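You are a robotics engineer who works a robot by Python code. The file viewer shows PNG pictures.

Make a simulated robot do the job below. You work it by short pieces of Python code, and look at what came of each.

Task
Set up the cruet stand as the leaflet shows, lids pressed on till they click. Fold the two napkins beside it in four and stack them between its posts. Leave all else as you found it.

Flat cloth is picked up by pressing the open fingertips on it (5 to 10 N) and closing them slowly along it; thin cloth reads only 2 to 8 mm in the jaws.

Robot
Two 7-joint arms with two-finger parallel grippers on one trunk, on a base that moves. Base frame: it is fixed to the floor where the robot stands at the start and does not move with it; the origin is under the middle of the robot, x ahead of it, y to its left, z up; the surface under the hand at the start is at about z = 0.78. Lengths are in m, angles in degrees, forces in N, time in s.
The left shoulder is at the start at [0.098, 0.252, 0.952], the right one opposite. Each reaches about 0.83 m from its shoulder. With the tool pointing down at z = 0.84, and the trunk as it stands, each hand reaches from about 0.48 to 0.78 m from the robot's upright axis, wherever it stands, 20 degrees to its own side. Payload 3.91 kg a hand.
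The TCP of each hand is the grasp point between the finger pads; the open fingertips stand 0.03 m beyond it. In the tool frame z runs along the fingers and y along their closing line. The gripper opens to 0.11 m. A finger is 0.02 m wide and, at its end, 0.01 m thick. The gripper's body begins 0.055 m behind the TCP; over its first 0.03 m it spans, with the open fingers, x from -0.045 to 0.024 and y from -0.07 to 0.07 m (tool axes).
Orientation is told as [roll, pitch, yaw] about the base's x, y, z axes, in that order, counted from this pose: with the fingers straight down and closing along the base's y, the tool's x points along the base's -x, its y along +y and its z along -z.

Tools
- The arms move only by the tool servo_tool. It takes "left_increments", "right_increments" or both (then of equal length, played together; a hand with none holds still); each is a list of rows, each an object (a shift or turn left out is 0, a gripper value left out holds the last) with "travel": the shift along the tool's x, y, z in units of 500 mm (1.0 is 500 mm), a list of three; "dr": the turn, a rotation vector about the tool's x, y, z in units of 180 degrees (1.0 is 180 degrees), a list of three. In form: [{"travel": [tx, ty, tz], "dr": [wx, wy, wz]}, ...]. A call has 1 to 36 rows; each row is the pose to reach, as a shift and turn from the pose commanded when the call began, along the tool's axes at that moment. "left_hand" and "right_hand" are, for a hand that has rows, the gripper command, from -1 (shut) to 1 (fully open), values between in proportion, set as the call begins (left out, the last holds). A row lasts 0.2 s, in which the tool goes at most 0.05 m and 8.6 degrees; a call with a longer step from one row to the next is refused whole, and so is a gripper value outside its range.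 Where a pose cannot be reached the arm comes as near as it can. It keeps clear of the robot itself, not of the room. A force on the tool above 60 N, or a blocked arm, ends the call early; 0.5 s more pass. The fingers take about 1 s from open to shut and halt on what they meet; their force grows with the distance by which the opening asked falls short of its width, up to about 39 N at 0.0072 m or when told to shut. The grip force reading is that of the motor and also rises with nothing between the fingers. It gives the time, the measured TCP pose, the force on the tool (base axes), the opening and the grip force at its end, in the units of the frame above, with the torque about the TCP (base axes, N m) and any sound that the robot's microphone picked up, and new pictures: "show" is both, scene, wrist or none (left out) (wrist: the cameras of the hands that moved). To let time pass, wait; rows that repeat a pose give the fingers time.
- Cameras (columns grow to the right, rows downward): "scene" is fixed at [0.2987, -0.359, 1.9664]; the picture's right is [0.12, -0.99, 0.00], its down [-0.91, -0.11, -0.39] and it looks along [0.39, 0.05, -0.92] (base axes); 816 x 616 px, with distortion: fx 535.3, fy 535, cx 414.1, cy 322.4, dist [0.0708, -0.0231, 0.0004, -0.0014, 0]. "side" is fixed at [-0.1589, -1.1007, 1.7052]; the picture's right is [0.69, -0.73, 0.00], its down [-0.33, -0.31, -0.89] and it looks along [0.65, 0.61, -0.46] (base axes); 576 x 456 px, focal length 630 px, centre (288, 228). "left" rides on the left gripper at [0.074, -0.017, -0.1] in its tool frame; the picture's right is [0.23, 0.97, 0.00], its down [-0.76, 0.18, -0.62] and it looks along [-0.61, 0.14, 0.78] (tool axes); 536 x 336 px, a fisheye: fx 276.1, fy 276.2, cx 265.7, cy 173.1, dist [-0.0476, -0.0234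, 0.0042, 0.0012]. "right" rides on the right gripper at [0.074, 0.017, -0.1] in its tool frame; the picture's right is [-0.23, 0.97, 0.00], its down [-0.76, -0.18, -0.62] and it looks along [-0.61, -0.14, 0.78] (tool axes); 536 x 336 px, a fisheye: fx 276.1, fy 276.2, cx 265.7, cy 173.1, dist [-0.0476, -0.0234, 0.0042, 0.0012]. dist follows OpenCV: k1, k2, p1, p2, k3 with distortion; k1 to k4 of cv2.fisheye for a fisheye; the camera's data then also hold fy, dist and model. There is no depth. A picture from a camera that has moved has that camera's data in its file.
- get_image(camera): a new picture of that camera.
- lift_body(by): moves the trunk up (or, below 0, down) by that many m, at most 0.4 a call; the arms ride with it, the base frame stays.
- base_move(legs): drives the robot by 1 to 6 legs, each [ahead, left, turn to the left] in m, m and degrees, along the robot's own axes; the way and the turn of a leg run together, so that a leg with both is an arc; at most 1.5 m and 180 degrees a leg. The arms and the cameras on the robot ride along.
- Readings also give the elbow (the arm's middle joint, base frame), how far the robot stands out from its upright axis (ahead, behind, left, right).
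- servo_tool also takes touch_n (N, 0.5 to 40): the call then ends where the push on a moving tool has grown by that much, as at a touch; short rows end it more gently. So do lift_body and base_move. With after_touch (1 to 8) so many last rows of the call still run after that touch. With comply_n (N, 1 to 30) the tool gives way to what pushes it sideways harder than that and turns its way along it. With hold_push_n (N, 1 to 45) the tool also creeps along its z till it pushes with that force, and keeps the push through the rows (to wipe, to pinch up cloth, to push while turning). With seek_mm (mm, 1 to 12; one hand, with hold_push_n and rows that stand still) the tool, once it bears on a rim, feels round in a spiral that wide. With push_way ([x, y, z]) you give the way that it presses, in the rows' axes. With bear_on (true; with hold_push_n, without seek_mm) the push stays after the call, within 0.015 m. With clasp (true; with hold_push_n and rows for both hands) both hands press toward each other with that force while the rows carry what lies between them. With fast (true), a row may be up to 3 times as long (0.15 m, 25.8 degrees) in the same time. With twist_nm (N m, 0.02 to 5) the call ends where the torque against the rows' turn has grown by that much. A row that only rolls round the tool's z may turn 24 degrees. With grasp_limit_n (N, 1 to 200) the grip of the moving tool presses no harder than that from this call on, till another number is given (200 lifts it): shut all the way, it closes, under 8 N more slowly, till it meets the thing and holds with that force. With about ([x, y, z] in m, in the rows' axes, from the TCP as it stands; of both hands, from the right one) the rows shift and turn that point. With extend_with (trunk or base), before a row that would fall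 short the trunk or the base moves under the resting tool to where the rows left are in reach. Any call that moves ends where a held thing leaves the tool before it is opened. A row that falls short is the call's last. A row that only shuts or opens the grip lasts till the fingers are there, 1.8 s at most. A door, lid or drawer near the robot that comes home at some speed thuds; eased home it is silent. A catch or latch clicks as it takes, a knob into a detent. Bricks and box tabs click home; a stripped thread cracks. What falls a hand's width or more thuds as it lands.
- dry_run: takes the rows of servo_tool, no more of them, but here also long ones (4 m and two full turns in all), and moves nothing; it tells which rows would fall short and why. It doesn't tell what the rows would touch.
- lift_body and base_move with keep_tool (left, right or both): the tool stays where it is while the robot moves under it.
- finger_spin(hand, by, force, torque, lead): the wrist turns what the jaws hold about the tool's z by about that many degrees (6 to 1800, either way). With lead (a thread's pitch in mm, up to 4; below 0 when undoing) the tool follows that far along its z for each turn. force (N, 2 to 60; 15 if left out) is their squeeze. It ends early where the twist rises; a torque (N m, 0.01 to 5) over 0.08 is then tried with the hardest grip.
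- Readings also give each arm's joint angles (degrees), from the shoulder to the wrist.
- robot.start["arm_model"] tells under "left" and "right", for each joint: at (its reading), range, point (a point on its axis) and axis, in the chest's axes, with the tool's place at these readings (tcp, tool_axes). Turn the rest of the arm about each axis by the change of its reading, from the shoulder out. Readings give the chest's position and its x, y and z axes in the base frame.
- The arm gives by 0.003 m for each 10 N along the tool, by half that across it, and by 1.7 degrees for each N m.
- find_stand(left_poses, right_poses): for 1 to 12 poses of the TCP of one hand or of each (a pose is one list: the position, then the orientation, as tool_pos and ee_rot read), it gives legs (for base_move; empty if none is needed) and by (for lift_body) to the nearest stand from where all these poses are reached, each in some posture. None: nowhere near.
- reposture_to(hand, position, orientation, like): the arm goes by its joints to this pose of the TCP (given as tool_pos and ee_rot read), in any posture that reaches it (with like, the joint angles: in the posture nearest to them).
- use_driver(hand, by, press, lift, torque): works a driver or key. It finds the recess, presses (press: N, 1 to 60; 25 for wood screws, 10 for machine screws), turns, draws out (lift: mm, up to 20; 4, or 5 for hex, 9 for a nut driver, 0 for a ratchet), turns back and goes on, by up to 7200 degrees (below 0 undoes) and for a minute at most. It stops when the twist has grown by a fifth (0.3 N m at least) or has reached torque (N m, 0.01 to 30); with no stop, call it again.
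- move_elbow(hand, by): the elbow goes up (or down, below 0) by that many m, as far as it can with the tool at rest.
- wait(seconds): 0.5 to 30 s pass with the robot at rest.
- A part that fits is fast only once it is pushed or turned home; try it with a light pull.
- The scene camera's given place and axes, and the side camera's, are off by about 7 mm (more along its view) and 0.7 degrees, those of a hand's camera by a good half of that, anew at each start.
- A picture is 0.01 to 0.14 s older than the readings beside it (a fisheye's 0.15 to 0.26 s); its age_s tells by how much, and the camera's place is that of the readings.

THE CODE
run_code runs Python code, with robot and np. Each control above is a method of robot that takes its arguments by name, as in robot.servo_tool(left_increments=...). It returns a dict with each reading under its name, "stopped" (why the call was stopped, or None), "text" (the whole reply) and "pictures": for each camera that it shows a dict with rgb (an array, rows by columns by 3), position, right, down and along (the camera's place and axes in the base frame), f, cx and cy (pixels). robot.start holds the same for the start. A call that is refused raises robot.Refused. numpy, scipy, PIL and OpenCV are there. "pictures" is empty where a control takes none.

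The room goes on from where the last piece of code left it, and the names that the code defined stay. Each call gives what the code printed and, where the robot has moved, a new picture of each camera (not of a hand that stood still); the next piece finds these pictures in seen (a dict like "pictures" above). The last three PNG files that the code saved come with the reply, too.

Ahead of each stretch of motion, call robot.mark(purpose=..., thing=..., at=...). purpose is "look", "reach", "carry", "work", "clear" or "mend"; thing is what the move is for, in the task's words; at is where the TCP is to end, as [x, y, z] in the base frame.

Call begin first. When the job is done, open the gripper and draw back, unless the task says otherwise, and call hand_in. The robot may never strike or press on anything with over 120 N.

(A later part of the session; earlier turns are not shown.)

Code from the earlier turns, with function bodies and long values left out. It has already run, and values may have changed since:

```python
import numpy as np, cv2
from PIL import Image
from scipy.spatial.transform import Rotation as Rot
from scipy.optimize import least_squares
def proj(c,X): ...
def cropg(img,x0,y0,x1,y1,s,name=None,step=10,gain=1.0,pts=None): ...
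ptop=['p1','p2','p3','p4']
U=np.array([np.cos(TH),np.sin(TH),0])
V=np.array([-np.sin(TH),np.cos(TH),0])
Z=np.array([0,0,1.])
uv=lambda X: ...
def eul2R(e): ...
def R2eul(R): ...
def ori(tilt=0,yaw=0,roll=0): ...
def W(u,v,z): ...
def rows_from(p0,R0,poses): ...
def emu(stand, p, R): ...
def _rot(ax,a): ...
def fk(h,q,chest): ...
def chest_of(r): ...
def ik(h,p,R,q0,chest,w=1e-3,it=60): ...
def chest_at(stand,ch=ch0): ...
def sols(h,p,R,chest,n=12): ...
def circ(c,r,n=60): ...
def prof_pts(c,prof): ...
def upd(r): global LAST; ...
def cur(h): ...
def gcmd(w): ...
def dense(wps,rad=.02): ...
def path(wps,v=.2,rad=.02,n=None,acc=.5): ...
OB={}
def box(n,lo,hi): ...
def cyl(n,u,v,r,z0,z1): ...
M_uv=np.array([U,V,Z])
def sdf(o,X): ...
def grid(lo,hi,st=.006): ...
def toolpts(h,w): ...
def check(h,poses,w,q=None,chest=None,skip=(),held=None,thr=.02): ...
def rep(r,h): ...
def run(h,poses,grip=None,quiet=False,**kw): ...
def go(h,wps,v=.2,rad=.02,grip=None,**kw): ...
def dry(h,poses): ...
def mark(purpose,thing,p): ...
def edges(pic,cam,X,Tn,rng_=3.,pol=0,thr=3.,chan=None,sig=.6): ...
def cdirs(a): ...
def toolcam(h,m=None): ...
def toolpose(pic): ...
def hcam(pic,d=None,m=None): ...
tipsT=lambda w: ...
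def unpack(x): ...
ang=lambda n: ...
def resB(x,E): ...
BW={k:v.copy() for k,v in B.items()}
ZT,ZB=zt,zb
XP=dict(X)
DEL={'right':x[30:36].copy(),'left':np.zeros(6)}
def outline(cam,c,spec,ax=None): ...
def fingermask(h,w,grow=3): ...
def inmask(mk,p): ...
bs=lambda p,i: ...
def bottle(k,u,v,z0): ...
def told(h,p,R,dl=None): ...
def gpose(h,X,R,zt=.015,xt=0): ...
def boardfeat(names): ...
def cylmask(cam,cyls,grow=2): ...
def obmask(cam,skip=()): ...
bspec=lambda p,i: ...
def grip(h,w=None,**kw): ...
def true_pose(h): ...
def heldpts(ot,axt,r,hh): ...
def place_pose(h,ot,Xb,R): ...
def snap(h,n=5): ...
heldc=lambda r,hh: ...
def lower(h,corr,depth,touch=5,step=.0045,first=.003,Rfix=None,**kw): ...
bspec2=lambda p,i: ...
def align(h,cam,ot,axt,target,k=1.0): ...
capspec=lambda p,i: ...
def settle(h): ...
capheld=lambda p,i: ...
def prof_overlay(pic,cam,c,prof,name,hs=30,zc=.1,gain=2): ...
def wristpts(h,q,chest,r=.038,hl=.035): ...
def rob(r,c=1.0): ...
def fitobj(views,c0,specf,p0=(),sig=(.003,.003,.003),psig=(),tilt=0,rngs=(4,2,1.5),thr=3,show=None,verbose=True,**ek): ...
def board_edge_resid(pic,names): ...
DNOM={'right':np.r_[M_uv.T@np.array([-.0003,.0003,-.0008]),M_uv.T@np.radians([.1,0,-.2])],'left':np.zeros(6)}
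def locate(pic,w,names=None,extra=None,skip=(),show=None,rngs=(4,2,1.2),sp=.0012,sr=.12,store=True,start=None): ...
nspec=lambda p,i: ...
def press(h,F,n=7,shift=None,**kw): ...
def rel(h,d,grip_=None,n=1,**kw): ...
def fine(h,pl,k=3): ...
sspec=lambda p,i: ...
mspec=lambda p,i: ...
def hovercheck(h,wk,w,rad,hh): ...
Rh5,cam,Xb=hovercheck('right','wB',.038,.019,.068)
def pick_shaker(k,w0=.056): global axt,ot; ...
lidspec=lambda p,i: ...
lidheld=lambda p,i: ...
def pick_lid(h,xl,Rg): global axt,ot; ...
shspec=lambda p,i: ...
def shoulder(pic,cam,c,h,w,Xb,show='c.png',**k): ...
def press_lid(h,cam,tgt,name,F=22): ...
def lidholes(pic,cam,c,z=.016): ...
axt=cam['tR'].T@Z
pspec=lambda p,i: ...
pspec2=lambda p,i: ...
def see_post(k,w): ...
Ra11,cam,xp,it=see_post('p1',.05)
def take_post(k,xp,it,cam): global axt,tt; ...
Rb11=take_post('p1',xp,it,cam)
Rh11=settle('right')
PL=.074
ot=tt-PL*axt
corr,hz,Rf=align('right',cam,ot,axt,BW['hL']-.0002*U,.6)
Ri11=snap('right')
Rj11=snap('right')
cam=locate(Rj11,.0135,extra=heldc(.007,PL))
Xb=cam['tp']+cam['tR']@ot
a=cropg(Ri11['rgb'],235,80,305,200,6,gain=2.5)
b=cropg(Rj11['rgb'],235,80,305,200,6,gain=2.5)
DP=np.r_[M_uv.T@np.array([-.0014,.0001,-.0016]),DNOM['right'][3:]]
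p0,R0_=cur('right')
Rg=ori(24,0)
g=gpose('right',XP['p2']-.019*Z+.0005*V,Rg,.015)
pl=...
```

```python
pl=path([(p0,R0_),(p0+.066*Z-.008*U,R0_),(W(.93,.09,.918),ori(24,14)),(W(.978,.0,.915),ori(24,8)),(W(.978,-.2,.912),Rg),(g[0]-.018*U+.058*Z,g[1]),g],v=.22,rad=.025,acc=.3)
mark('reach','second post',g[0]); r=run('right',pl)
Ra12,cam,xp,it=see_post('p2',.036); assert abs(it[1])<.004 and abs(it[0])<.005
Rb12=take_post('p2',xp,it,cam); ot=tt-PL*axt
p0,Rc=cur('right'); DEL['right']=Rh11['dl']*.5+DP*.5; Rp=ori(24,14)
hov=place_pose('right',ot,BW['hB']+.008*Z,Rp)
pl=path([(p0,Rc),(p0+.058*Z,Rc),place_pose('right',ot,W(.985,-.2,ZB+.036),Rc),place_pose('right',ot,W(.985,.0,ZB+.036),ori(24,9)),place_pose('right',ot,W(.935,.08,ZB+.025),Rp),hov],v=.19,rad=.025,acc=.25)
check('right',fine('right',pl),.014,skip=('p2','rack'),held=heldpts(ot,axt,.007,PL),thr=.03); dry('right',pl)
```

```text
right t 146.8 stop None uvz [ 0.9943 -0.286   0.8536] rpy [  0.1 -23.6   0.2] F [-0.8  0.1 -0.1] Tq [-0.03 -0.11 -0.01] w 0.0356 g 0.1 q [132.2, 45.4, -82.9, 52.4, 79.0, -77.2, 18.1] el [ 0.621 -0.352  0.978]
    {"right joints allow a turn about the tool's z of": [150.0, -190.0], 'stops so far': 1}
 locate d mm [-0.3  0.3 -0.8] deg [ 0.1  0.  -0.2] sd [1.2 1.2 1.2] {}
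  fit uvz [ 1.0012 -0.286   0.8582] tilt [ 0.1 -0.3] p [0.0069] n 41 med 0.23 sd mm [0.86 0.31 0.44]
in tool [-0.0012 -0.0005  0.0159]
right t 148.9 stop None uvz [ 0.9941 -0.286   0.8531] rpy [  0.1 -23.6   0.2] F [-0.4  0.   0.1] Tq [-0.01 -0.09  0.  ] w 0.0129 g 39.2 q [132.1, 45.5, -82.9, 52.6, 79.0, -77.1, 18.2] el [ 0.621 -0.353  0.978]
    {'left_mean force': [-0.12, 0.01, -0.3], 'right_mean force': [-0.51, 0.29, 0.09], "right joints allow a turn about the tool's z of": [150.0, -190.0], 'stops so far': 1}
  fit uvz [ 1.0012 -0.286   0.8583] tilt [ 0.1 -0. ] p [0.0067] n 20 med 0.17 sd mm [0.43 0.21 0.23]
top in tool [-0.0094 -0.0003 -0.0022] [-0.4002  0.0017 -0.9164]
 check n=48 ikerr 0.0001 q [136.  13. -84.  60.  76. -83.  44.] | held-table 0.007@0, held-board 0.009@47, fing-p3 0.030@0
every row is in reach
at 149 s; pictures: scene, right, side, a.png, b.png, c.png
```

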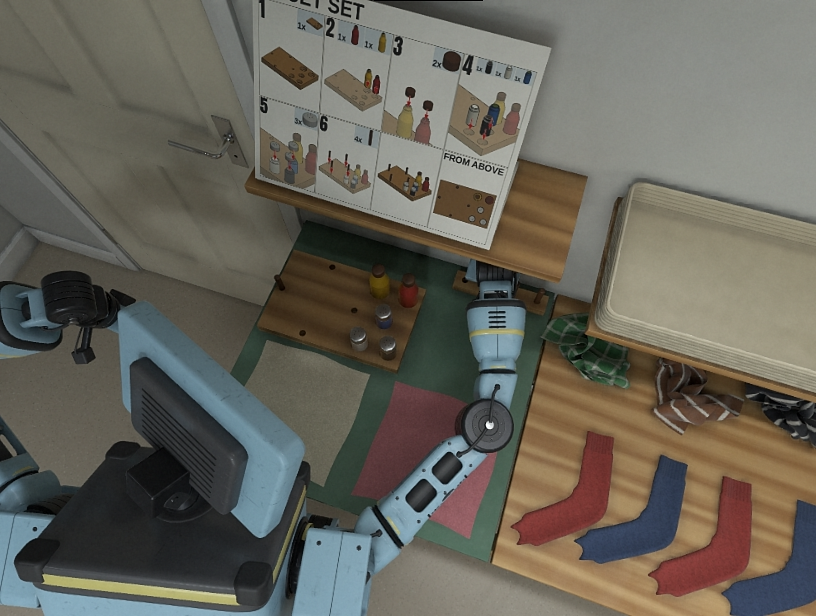

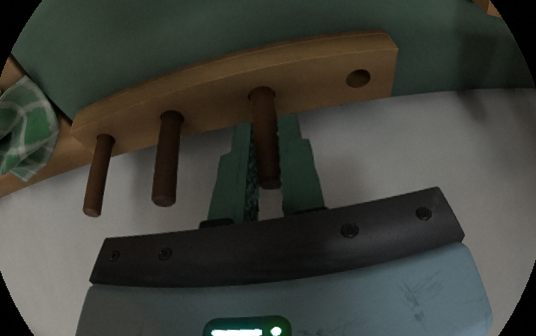

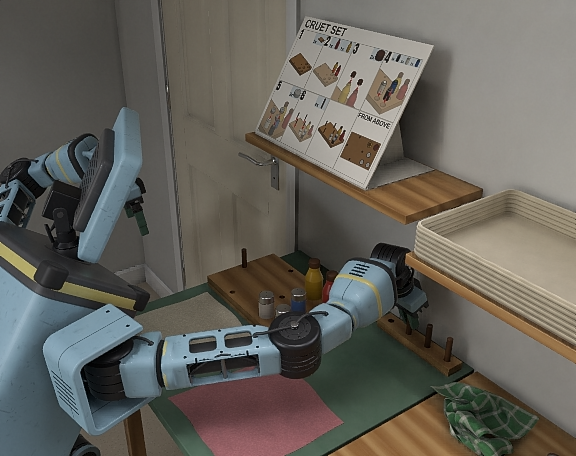

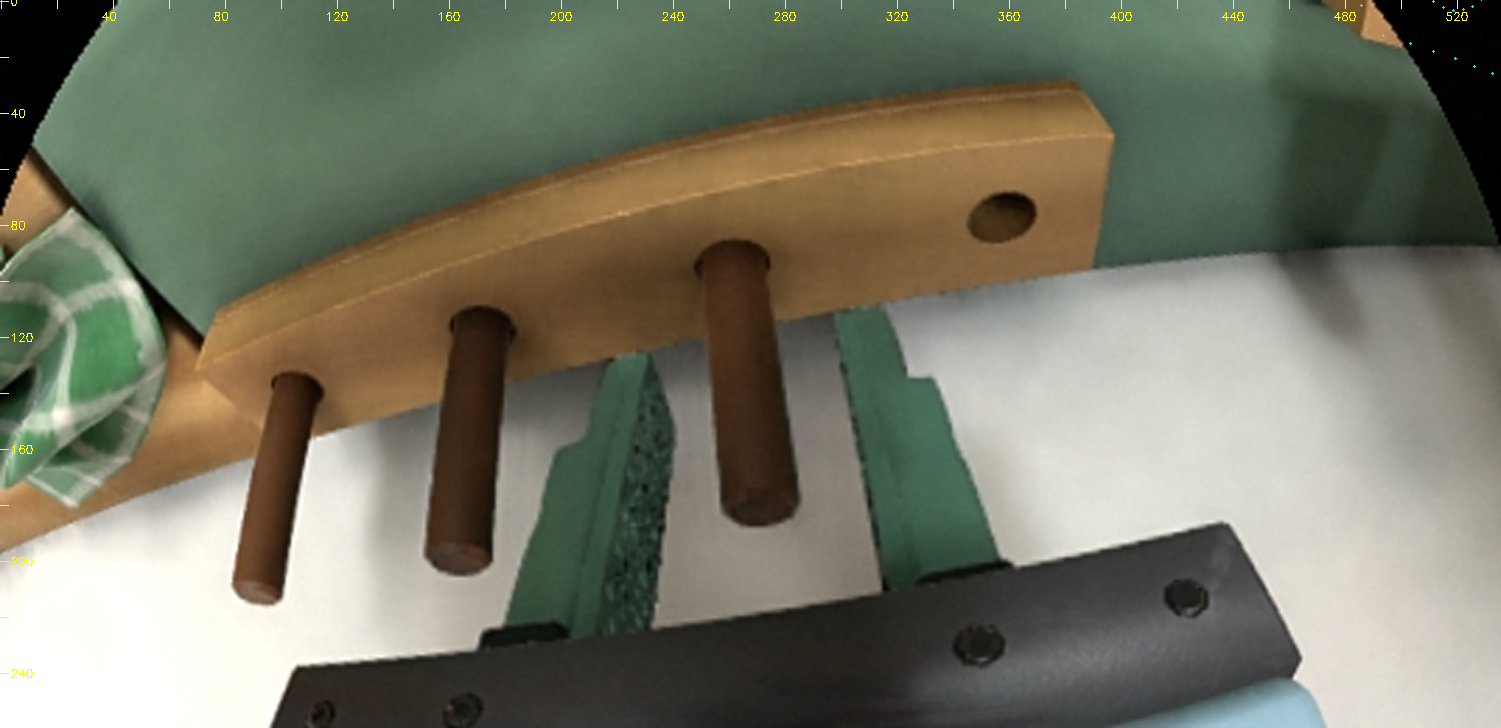

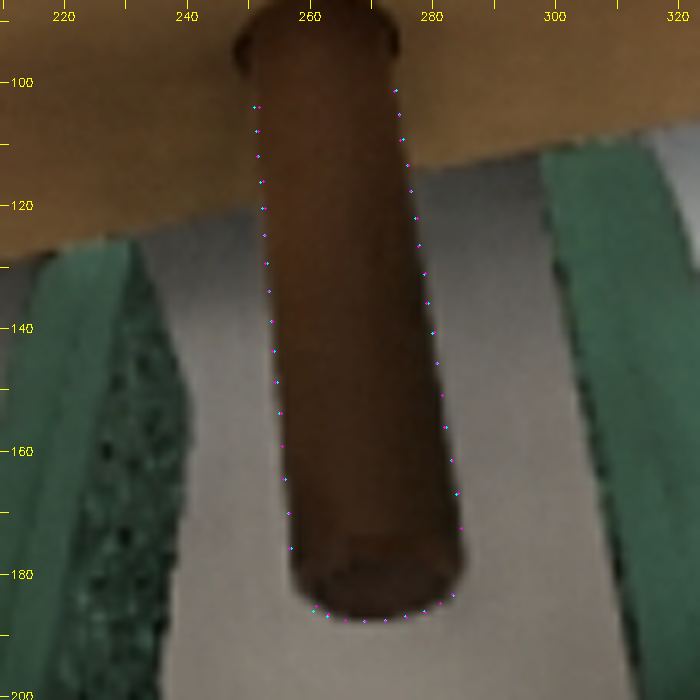

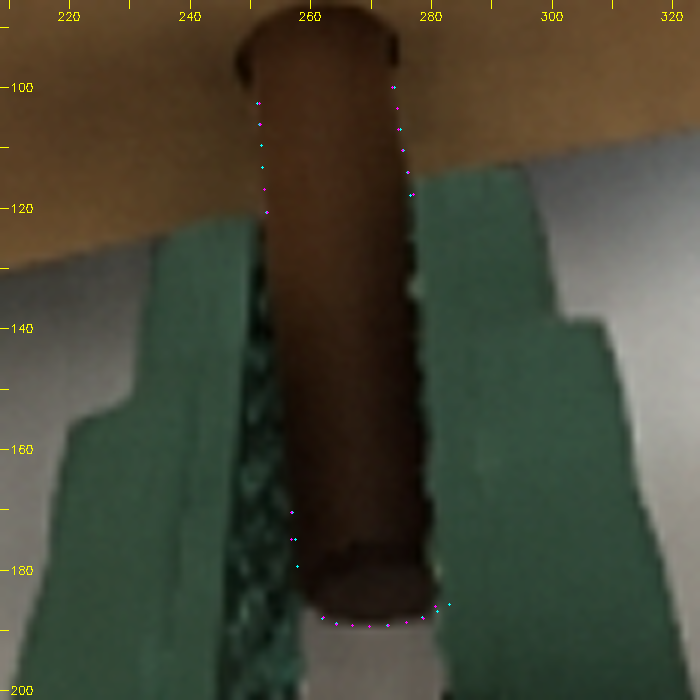

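```python
for k,v_ in zip(ptop,(-.2263,-.2863,-.3463,-.4063)): XP[k]=W(.9982-.0002*ptop.index(k),v_,.8579)
def locate_posts(pic,w,names,d0=None):
    d0=DP.copy() if d0 is None else d0; dl=d0.copy(); spec=[('side',.0068,-.052,-.004,12,(1,-1)),('arc',.0065,0,120,240,9)]
    def feat(cam):
        o_=[outline(cam,XP[k],spec) for k in names]; return [np.vstack([a[i] for a in o_]) for i in range(3)]
    for rg in(4,2,1.2):
        cam=hcam(pic,dl); X,o,t=feat(cam); ok,e,n,b=edges(pic,cam,X,(o,t),rng_=rg,thr=2,chan=[.3,.4,.3]); ok&=~inmask(fingermask('right',w,2),e)
        def f(y):
            c_=hcam(pic,y); return np.r_[(y[:3]-d0[:3])/.0012,(y[3:]-d0[3:])/np.radians(.12),rob(((((proj(c_,feat(c_)[0])-e)*n).sum(1))/.5)[ok],max(1,rg/1.2))]
        s=least_squares(f,dl,x_scale=1e-3); dl=s.x
    print(' posts d mm',(M_uv@dl[:3]*1e3).round(2),np.degrees(M_uv@dl[3:]).round(2),ok.sum(),np.sqrt(np.diag(np.linalg.pinv(s.jac.T@s.jac)))[:3].round(4))
    pic['dl']=dl; pic['cam']=hcam(pic,dl); return pic['cam']
def held_post(pic,k,dl):
    global tt,axt,ot
    c_=hcam(pic,dl)
    x2=fitobj([(pic,c_,None)],XP[k],lambda p,i:[('side',p[0],-.054,-.04,6,(1,-1)),('arc',p[0]-.0003,0,130,230,9)],p0=[.0068],psig=[.0001],sig=(.0005,.001,.0002),tilt=.002,rngs=(2,1.5,1.2),thr=2,chan=[.3,.4,.3])
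    tt=c_['tR'].T@(x2[:3]-c_['tp']); axt=c_['tR'].T@Rot.from_rotvec([x2[3],x2[4],0]).apply(Z); ot=tt-PL*axt; print('top in tool',tt,axt,'ot',ot)
locate_posts(Ra11,.05,ptop); held_post(Rb11,'p1',Ra11['dl'])
locate_posts(Ra12,.036,ptop[1:]); held_post(Rb12,'p2',Ra12['dl'])
```

```text
posts d mm [-1.95 -0.13 -1.53] [ 0.1   0.04 -0.3 ] 117 [0.0002 0.0001 0.0001]
  fit uvz [ 0.9981 -0.2259  0.8578] tilt [-0. -0.] p [0.0068] n 19 med 0.14 sd mm [0.33 0.16 0.16]
top in tool [-0.0093  0.     -0.0039] [-0.4053  0.0035 -0.9142] ot [ 0.0207 -0.0002  0.0637]
 posts d mm [-2.35 -0.19 -1.7 ] [ 0.07  0.02 -0.24] 99 [0.0002 0.0001 0.0001]
  fit uvz [ 0.9981 -0.2862  0.8579] tilt [-0. -0.] p [0.0067] n 18 med 0.09 sd mm [0.32 0.16 0.16]
top in tool [-0.0087 -0.     -0.0032] [-0.4005  0.0032 -0.9163] ot [ 0.021  -0.0003  0.0646]
at 149 s; pictures: none, as the robot has not moved
```

```python
hov=place_pose('right',ot,BW['hB']+.008*Z,Rp)
pl=path([(p0,Rc),(p0+.058*Z,Rc),place_pose('right',ot,W(.985,-.2,ZB+.036),Rc),place_pose('right',ot,W(.985,.0,ZB+.036),ori(24,9)),place_pose('right',ot,W(.935,.08,ZB+.025),Rp),hov],v=.19,rad=.025,acc=.25)
mark('carry','second post',hov[0]-.027*Z); r=run('right',pl); del OB['p2']
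def post_hover(hk):
    pic=settle('right'); cam=locate(pic,.0135,extra=heldc(.007,PL),show='a.png')
    Xb=cam['tp']+cam['tR']@ot; print('off',(uv(Xb)-uv(BW[hk]))*1e3,M_uv@cam['tR']@axt)
    mk=fingermask('right',.0135,1)|cylmask(cam,[(Xb,.007,PL)],1)
    xh=fitobj([(pic,cam,mk)],BW[hk],lambda p,i:[('arc',p[0],0,-100,100,20)],p0=[.0074],psig=[.0002],sig=(.002,.002,.00005),rngs=(2,1.2,1),chan=[.7,.3,0],thr=1.5); print('hole vs model',(uv(xh[:3])-uv(BW[hk]))*1e3)
    prof_overlay(pic,cam,Xb,[(.0068,.0015),(.0068,.012)],'b.png',hs=30,zc=0,gain=2.5)
    return pic,cam,xh[:3]
Rh12,cam,xh=post_hover('hB')
```

```text
right t 152.4 stop None uvz [0.9187 0.0882 0.885 ] rpy [  0.  -24.4  14.3] F [-0.2 -0.1 -0.1] Tq [ 0.02 -0.04  0.  ] w 0.0129 g 39.3 q [135.7, 13.5, -84.2, 60.2, 75.7, -82.5, 43.9] el [ 0.659 -0.174  1.002]
    {"right joints allow a turn about the tool's z of": [130.0, -210.0], 'stops so far': 1}
 locate d mm [-1.05 -0.19 -1.02] deg [ 0.14  0.05 -0.23] sd [0.43 0.26 0.4 ] {'hB': (6, 0.22), 'back': (18, 0.22), 'left': (12, 0.1)}
off [ 0.4357 -0.4295  7.33  ] [-0.0123 -0.0033  0.9999]
  fit uvz [0.9244 0.0905 0.8091] tilt [-0. -0.] p [0.0075] n 19 med 0.09 sd mm [0.18 0.09 0.05]
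hole vs model [0.023  0.0925 0.0002]
at 153 s; pictures: scene, right, side, a.png, b.png
```

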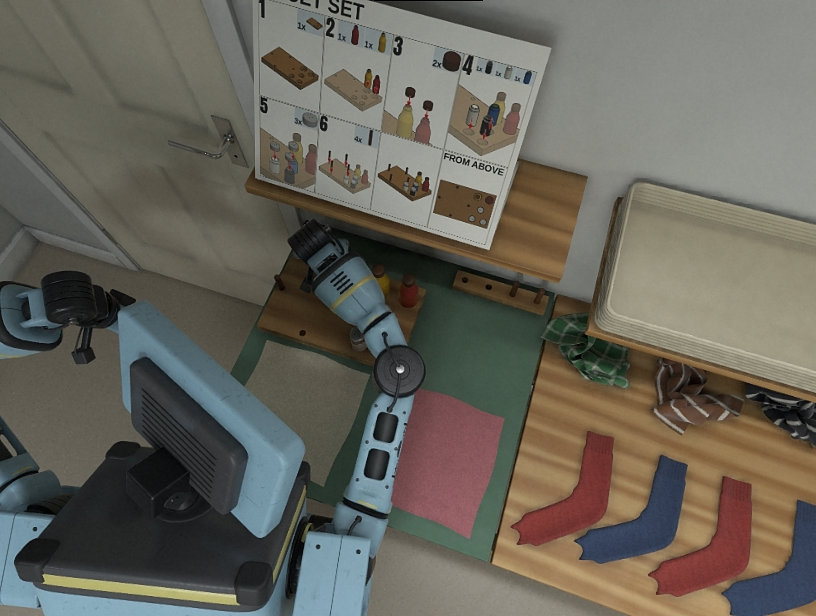

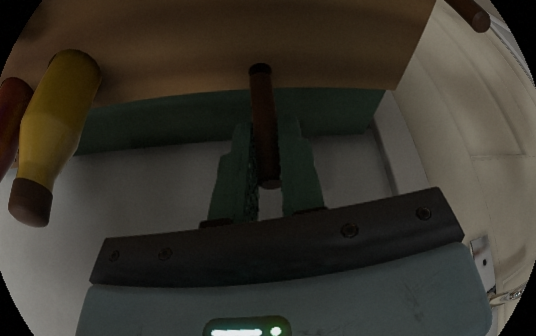

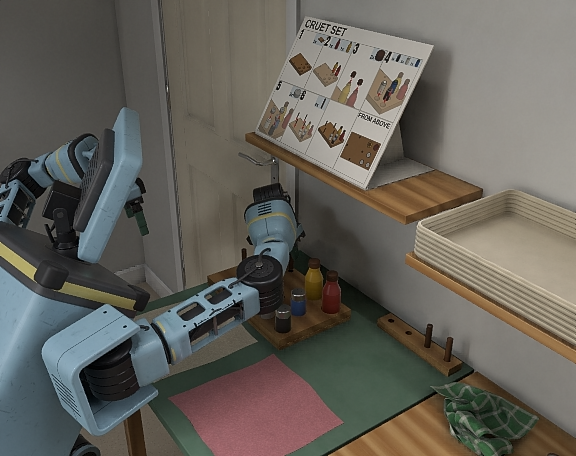

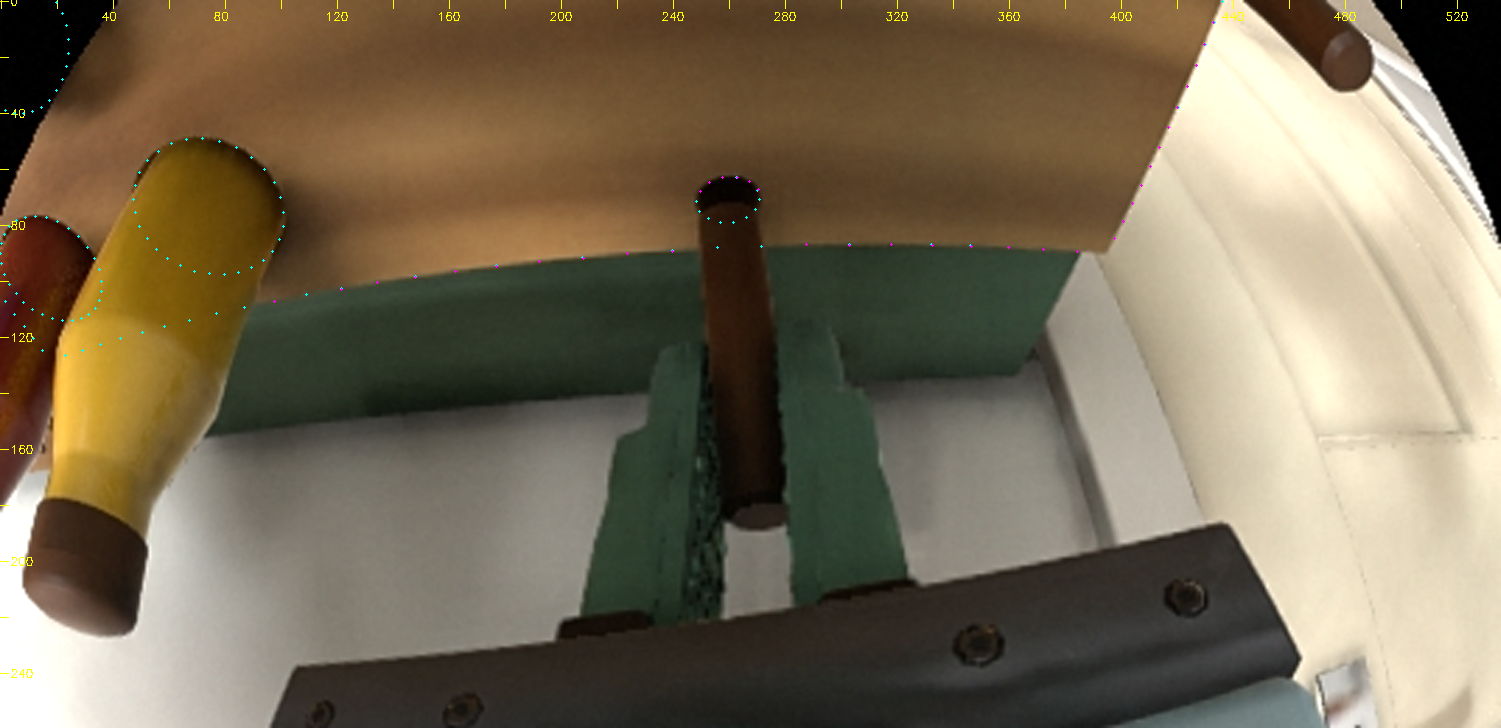

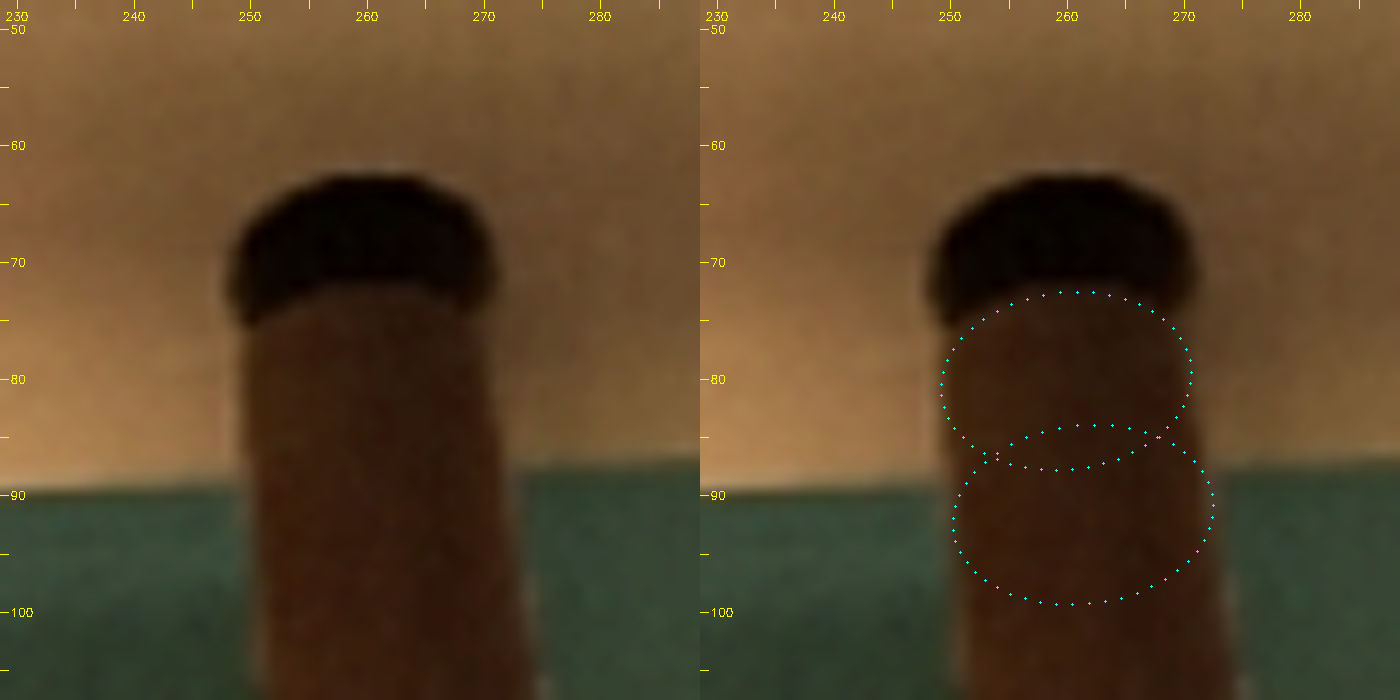

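```python
def insert_post(cam,xh,name,k=0):
    corr,hz,Rf=align('right',cam,ot,axt,xh-.0002*U,k); print(M_uv@corr,hz); z0=cur('right')[0][2]
    r=lower('right',corr,hz+.028,Rfix=Rf,first=.002,touch=9); d=z0-cur('right')[0][2]-hz; print('depth mm',d*1e3); return d
d=insert_post(cam,xh,'second post'); assert d>.017
mark('clear','second post',cur('right')[0]); r=grip('right',.036)
cyl('PB',*uv(BW['hB'])[:2],.007,ZB,.865)
DP=Ra12['dl'].copy()
p0,R0_=cur('right'); DEL['right']=DP.copy()
Rg=ori(26,-5); g=gpose('right',XP['p3']-.019*Z,Rg,.015)
pl=path([(p0,R0_),(p0+.064*Z+.003*U,R0_),(W(.972,.01,.917),ori(24,9)),(W(.975,-.24,.912),ori(25,-2)),(g[0]-.02*U+.058*Z,g[1]),g],v=.22,rad=.025,acc=.3); check('right',fine('right',pl),.036,skip=('p3',),thr=.03); dry('right',pl)
```

```text
[-0.0006  0.0005  0.    ] 0.007329778591616654
right t 155.4 stop stopped in row 9 (right hand): the force on the tool changed by as much as was asked; the commanded pose now lies on the row's line, as far along as the tool got uvz [0.9179 0.0889 0.8587] rpy [ -0.5 -24.5  14.5] F [-0.5 -0.4  2.5] Tq [ 0.05 -0.12  0.01] w 0.0125 g 39.4 q [134.5, 14.0, -86.8, 61.8, 75.5, -80.1, 45.6] el [ 0.661 -0.177  0.992]
    {"right joints allow a turn about the tool's z of": [130.0, -210.0], 'stops so far': 1, 'stopped in row 9 (right hand)': "the force on the tool changed by as much as was asked; the commanded pose now lies on the row's line, as far along as the tool got"}
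   sank mm 26.3
depth mm 18.97311394849821
right t 155.9 stop None uvz [0.9178 0.0892 0.8573] rpy [ -0.5 -24.5  14.5] F [-0.3  0.   0. ] Tq [-0.01 -0.05 -0.01] w 0.0356 g 0.0 q [134.4, 14.1, -86.9, 62.0, 75.5, -80.0, 45.7] el [ 0.661 -0.177  0.992]
    {'left_mean force': [-0.2, -0.13, -0.16], 'right_mean force': [-0.43, -0.17, 0.8], "right joints allow a turn about the tool's z of": [130.0, -210.0], 'stops so far': 1}
 check n=51 ikerr 0.0001 q [133.  50. -85.  51.  79. -74.  18.] | fing-PB 0.010@7, fing-board 0.018@0, fing-p4 0.018@50, fing-rack 0.024@50, fing-wall 0.028@50
every row is in reach
at 156 s; pictures: scene, right, side
```

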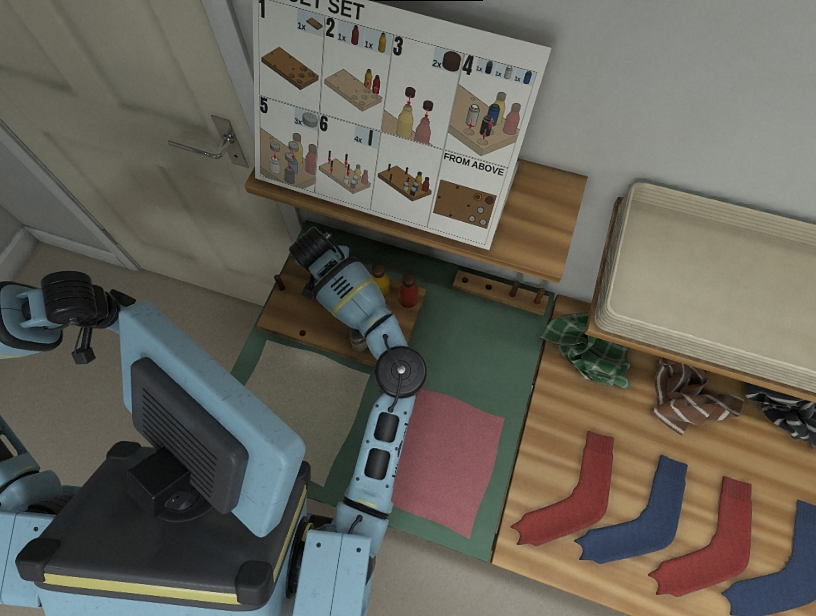

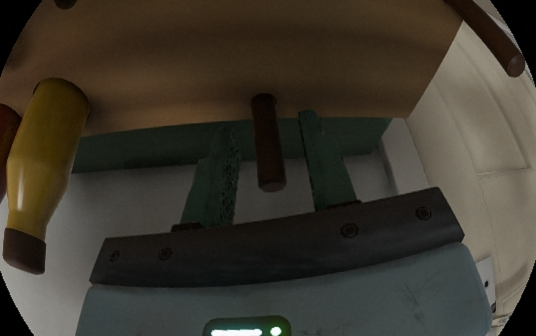

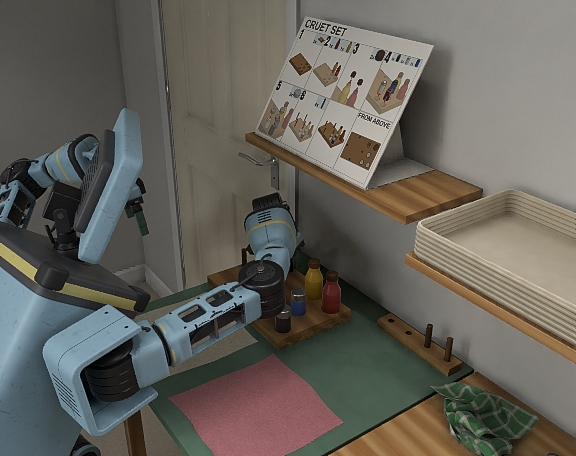

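```python
def fetch_post(k,names,w=.036):
    pic=settle('right'); cam=locate_posts(pic,w,names); DEL['right']=pic['dl'].copy()
    it=cam['tR'].T@(XP[k]-.019*Z-cam['tp']); print('in tool',it); assert abs(it[1])<.004 and abs(it[0])<.005
    p0,R0_=cur('right'); r=run('right',[(p0+R0_@np.array([0,it[1],0]),R0_)]*4,-1); assert .011<r['right_width']<.016
    pb=settle('right') if False else snap('right'); held_post(pb,k,pic['dl']); return pic,pb
mark('reach','third post',g[0]); r=run('right',pl)
Ra13,Rb13=fetch_post('p3',ptop[2:])
p0,Rc=cur('right'); DEL['right']=Rh5['dl'].copy(); Rp=ori(26,5)
hov=place_pose('right',ot,BW['hR']+.008*Z,Rp)
pl=path([(p0,Rc),(p0+.052*Z,Rc),place_pose('right',ot,W(.86,-.23,.875),ori(26,0)),place_pose('right',ot,W(.828,-.13,.888),Rp),place_pose('right',ot,W(.83,-.005,.888),Rp),hov],v=.19,rad=.025,acc=.25)
check('right',fine('right',pl),.014,skip=('p3','rack'),held=heldpts(ot,axt,.007,PL),thr=.03); dry('right',pl)
check('right',[place_pose('right',ot,BW['hR']-.02*Z,Rp)],.036,thr=.03)
```

```text
right t 159.9 stop None uvz [ 0.993  -0.3454  0.8533] rpy [ -0.2 -25.7  -4.8] F [-0.6 -0.1 -0.2] Tq [ 0.01 -0.1   0.02] w 0.0356 g 0.0 q [132.4, 49.7, -82.8, 50.9, 77.7, -75.2, 17.6] el [ 0.608 -0.373  0.975]
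    {"right joints allow a turn about the tool's z of": [150.0, -190.0], 'stops so far': 1}
 posts d mm [-2.58 -0.06 -1.66] [ 0.11  0.05 -0.27] 61 [0.0002 0.0001 0.0001]
in tool [-0.001   0.0001  0.0151]
right t 161.8 stop None uvz [ 0.9927 -0.3453  0.8537] rpy [ -0.2 -25.7  -4.8] F [-0.6 -0.   0.1] Tq [-0.   -0.09  0.01] w 0.0129 g 39.1 q [132.4, 49.7, -82.8, 51.0, 77.7, -75.2, 17.6] el [ 0.609 -0.374  0.975]
    {'left_mean force': [-0.01, -0.07, -0.37], 'right_mean force': [-0.7, 0.18, 0.0], "right joints allow a turn about the tool's z of": [150.0, -190.0], 'stops so far': 1}
 settled by mm [ 0.3 -0.3  0. ] deg 0.06
  fit uvz [ 0.998  -0.3467  0.8579] tilt [-0. -0.] p [0.0067] n 20 med 0.34 sd mm [0.33 0.19 0.15]
top in tool [-0.0094 -0.0003 -0.002 ] [-0.4331 -0.0018 -0.9013] ot [ 0.0226 -0.0002  0.0647]
 check n=54 ikerr 0.0001 q [137.  35. -85.  99.  75. -90.  69.] | held-table 0.008@0, held-board 0.009@53, held-B 0.019@34, wrist-shelf 0.028@19, fing-p4 0.029@0, fing-wall 0.030@0
every row is in reach
 check n=1 ikerr 0.0000 q [134.  35. -85. 100.  72. -89.  70.] | fing-board 0.017@0, fing-B 0.021@0, body-W 0.028@0, fing-W 0.028@0
at 162 s; pictures: scene, right, side
```

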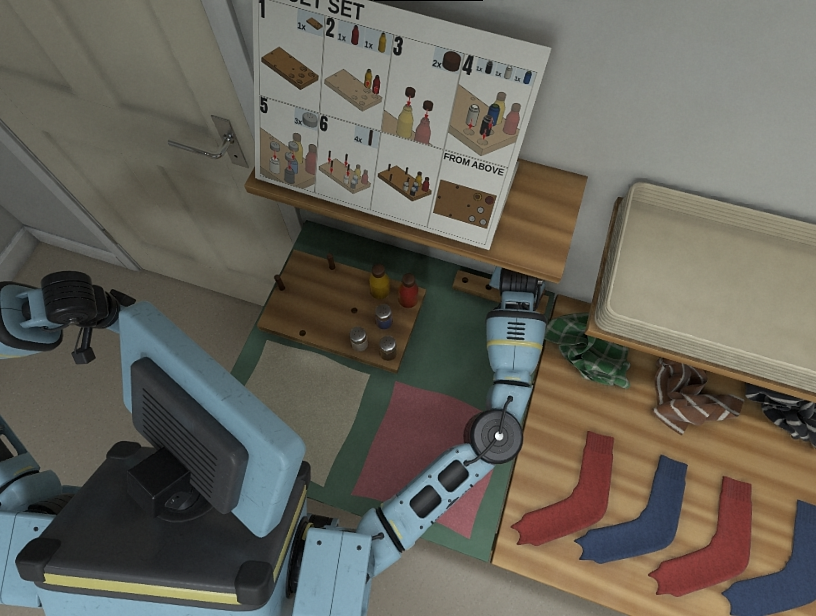

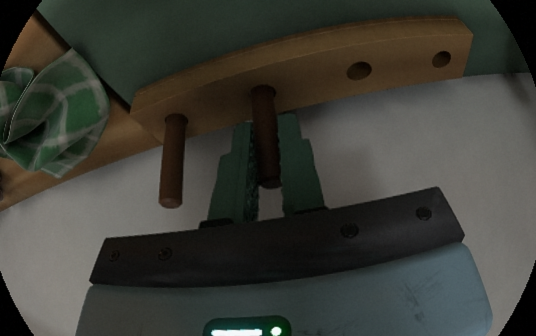

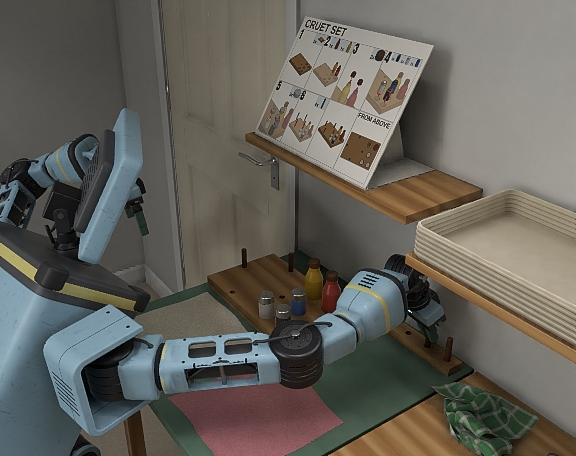

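```python
mark('carry','third post',hov[0]-.027*Z); r=run('right',pl); del OB['p3']
Rh13,cam,xh=post_hover('hR')
```

```text
right t 165.7 stop None uvz [ 0.8237 -0.0024  0.8864] rpy [  0.2 -26.1   5.1] F [-0.4 -0.3 -0.1] Tq [ 0.03 -0.08  0.02] w 0.0129 g 39.1 q [137.8, 35.1, -85.1, 99.4, 74.9, -90.0, 69.6] el [ 0.642 -0.298  1.005]
    {"right joints allow a turn about the tool's z of": [110.0, -240.0], 'stops so far': 1}
 locate d mm [-0.48  0.62 -0.33] deg [ 0.15  0.04 -0.16] sd [0.27 0.26 0.21] {'hR': (8, 0.14), 'back': (12, 0.2), 'right': (10, 0.02), 'left': (15, 0.1)}
off [-0.8004  0.5536  9.3674] [-0.0055 -0.0079  1.    ]
  fit uvz [ 0.8322 -0.0013  0.8091] tilt [0. 0.] p [0.0076] n 20 med 0.11 sd mm [0.15 0.09 0.05]
hole vs model [0.2988 0.1008 0.0009]
at 166 s; pictures: scene, right, side, a.png, b.png
```

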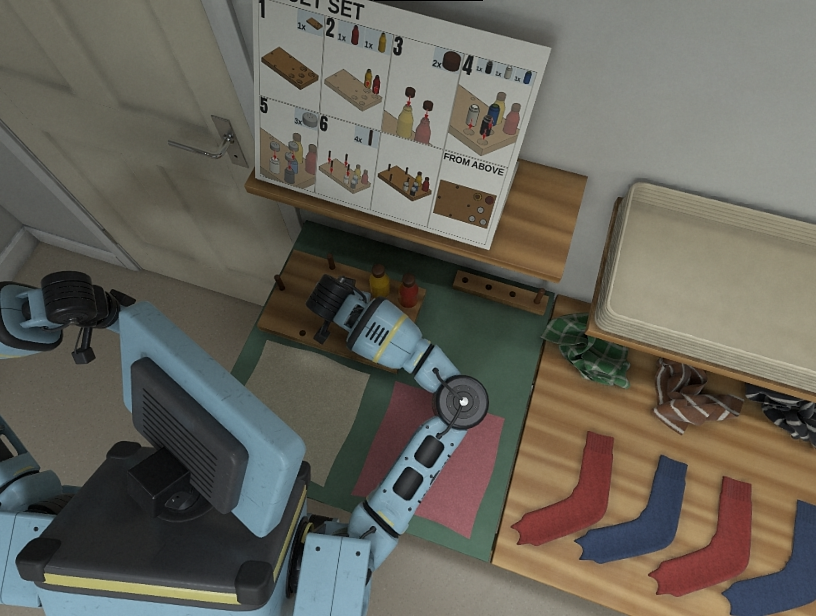

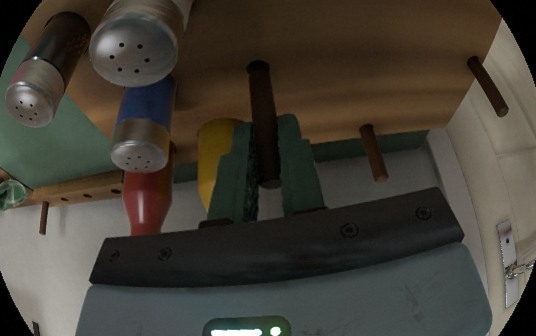

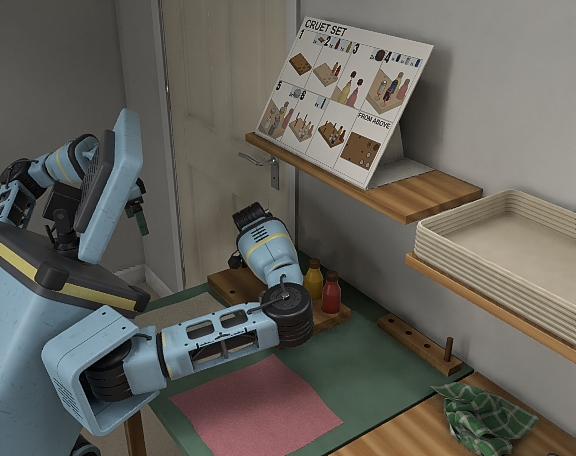

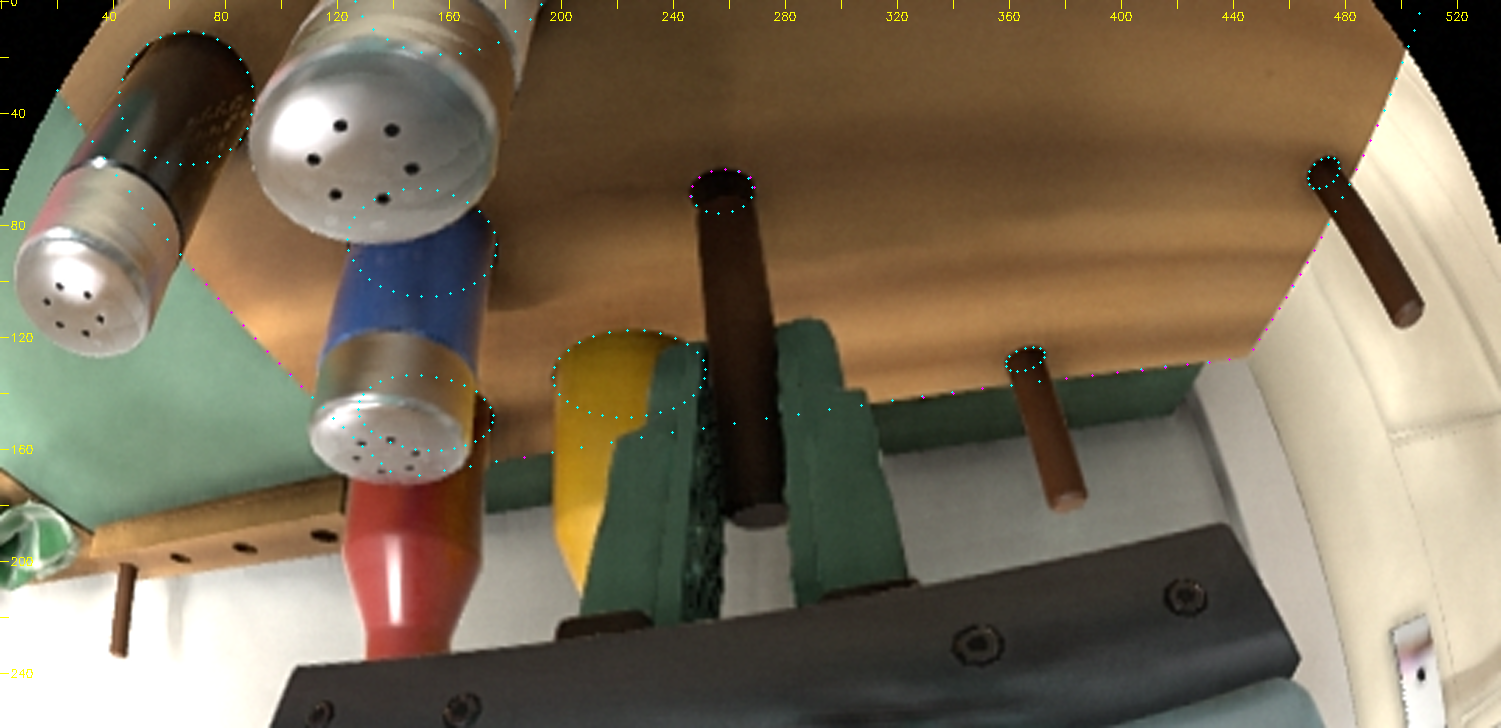

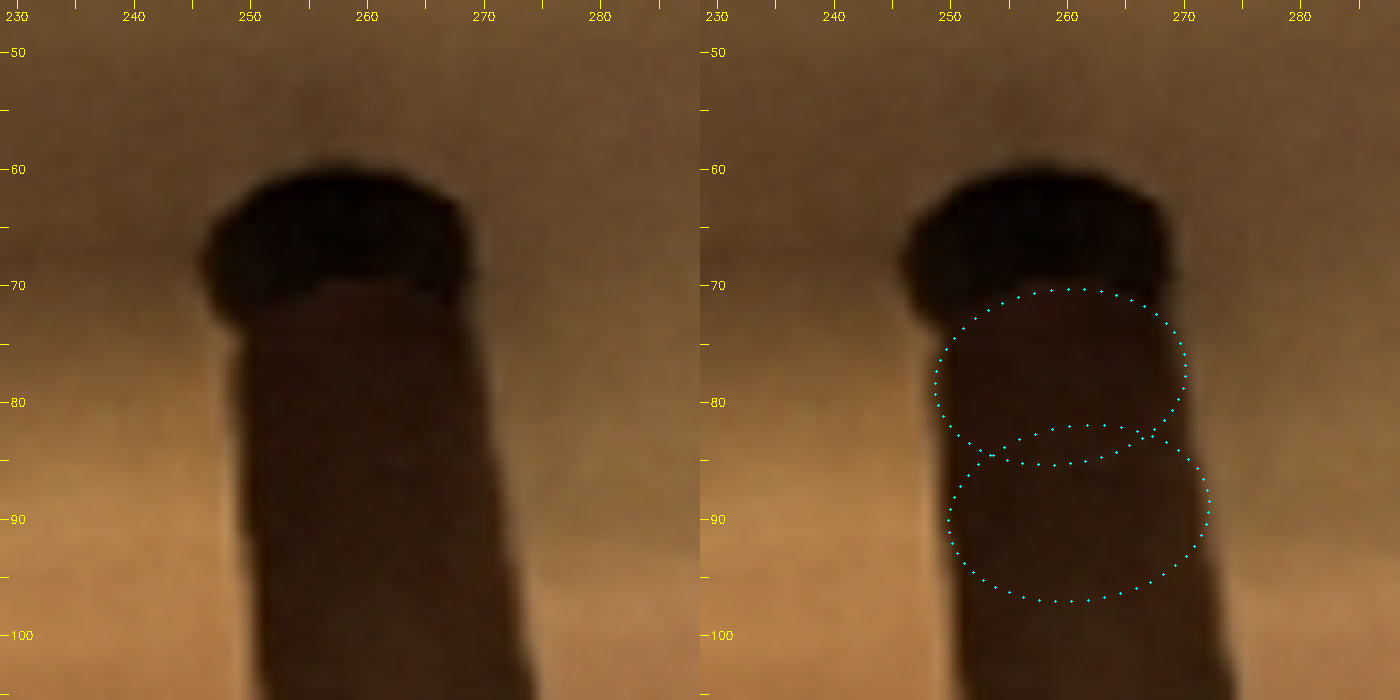

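```python
d=insert_post(cam,xh-.0001*U+.0001*V,'third post'); assert d>.017
mark('clear','third post',cur('right')[0]); r=grip('right',.036)
cyl('PR',*uv(BW['hR'])[:2],.007,ZB,.865)
DP=Ra13['dl'].copy()
p0,R0_=cur('right'); DEL['right']=DP.copy()
Rg=ori(27,-12); g=gpose('right',XP['p4']-.019*Z,Rg,.015)
pl=path([(p0,R0_),(p0+.07*Z-.005*U,R0_),(W(.818,-.16,.925),ori(26,0)),(W(.89,-.33,.91),ori(27,-8)),(g[0]-.04*U+.04*Z+.0085*V,g[1]),g],v=.22,rad=.025,acc=.3); check('right',fine('right',pl),.036,skip=('p4',),thr=.03); dry('right',pl)
```

```text
[ 0.0008 -0.0004  0.    ] 0.009366529218181596
right t 168.7 stop stopped in row 9 (right hand): the force on the tool changed by as much as was asked; the commanded pose now lies on the row's line, as far along as the tool got uvz [ 0.8246 -0.0029  0.858 ] rpy [  0.3 -26.5   5.1] F [-0.7 -0.2  2.9] Tq [-0.04 -0.06 -0.01] w 0.0129 g 39.0 q [134.7, 35.8, -85.8, 100.9, 71.6, -88.0, 70.9] el [ 0.643 -0.302  0.988]
    {"right joints allow a turn about the tool's z of": [110.0, -240.0], 'stops so far': 1, 'stopped in row 9 (right hand)': "the force on the tool changed by as much as was asked; the commanded pose now lies on the row's line, as far along as the tool got"}
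   sank mm 28.9
depth mm 19.542414973864332
right t 169.2 stop None uvz [ 0.8246 -0.0028  0.857 ] rpy [  0.1 -26.    5.1] F [-0.7 -0.1  0. ] Tq [ 0.02 -0.11  0.  ] w 0.036 g 0.0 q [134.6, 35.6, -85.8, 100.6, 72.0, -88.2, 70.6] el [ 0.644 -0.301  0.988]
    {'left_mean force': [-0.17, 0.17, 0.15], 'right_mean force': [-0.49, 0.0, 0.76], "right joints allow a turn about the tool's z of": [110.0, -240.0], 'stops so far': 1}
 check n=51 ikerr 0.0001 q [133.  51. -83.  44.  77. -73.  17.] | fing-PR 0.010@0, fing-board 0.018@0, fing-B 0.020@0, fing-cloth2 0.022@50, fing-cloth 0.023@50, body-wall 0.023@50, fing-rack 0.024@50, fing-wall 0.025@50, fing-W 0.029@0, body-W 0.029@0
every row is in reach
at 169 s; pictures: scene, right, side
```

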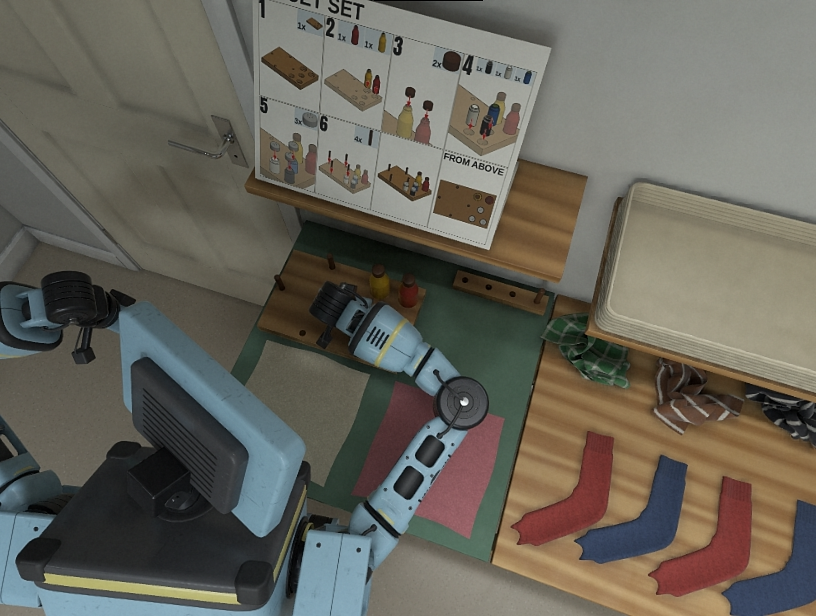

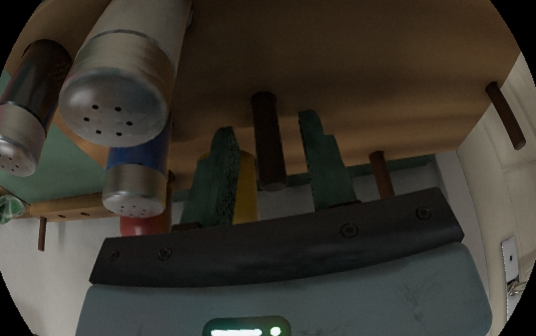

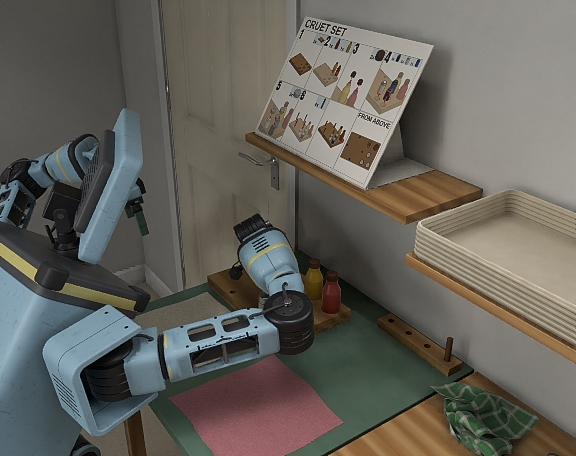

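```python
import inspect
print(list(OB.keys()))
print(cur('right'), g, len(pl), pl[-1])
```

```text
['table', 'wall', 'shelf', 'trayshelf', 'board', 'rack', 'cloth', 'R', 'Rn', 'p4', 'Y', 'Yn', 'cloth2', 'B', 'W', 'K', 'PL', 'PB', 'PR']
(array([ 0.8072, -0.1686,  0.857 ]), array([[-0.893 ,  0.1124,  0.4358],
       [ 0.1017,  0.9937, -0.0479],
       [-0.4384,  0.0016, -0.8988]])) (array([ 0.8918, -0.5963,  0.8539]), array([[-0.818 ,  0.396 ,  0.4172],
       [ 0.3519,  0.9182, -0.1816],
       [-0.4551, -0.0017, -0.8905]])) 17 (array([ 0.8918, -0.5963,  0.8539]), array([[-0.818 ,  0.396 ,  0.4172],
       [ 0.3519,  0.9182, -0.1816],
       [-0.4551, -0.0017, -0.8905]]))
at 169 s; pictures: none, as the robot has not moved
```

```python
mark('reach','fourth post',g[0]); r=run('right',pl); Ra14,Rb14=fetch_post('p4',ptop[3:])
```

```text
right t 173.1 stop None uvz [ 0.9942 -0.4055  0.8546] rpy [  0.  -27.1 -11.8] F [-0.6 -0.2  0. ] Tq [ 0.02 -0.09  0.02] w 0.036 g 0.0 q [132.5, 50.8, -81.7, 43.7, 76.1, -73.8, 16.1] el [ 0.605 -0.379  0.974]
    {"right joints allow a turn about the tool's z of": [150.0, -190.0], 'stops so far': 1}
 posts d mm [-2.56  0.12 -2.01] [ 0.09  0.06 -0.27] 33 [0.0007 0.0004 0.0003]
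in tool [ 0.0012 -0.0002  0.0151]
right t 174.7 stop None uvz [ 0.9945 -0.405   0.855 ] rpy [  0.  -27.2 -11.8] F [-0.7 -0.   0.1] Tq [ 0.   -0.1   0.01] w 0.0129 g 38.9 q [132.6, 50.8, -81.7, 43.8, 76.1, -73.8, 16.2] el [ 0.605 -0.379  0.974]
    {'left_mean force': [-0.15, 0.09, 0.06], 'right_mean force': [-0.58, -0.02, 0.11], "right joints allow a turn about the tool's z of": [150.0, -190.0], 'stops so far': 1}
  fit uvz [ 0.9977 -0.4064  0.8579] tilt [ 0. -0.] p [0.0067] n 20 med 0.17 sd mm [0.32 0.22 0.15]
top in tool [-0.0076 -0.0002 -0.0016] [-0.4554  0.0016 -0.8903] ot [ 0.0261 -0.0004  0.0643]
at 175 s; pictures: scene, right, side
```

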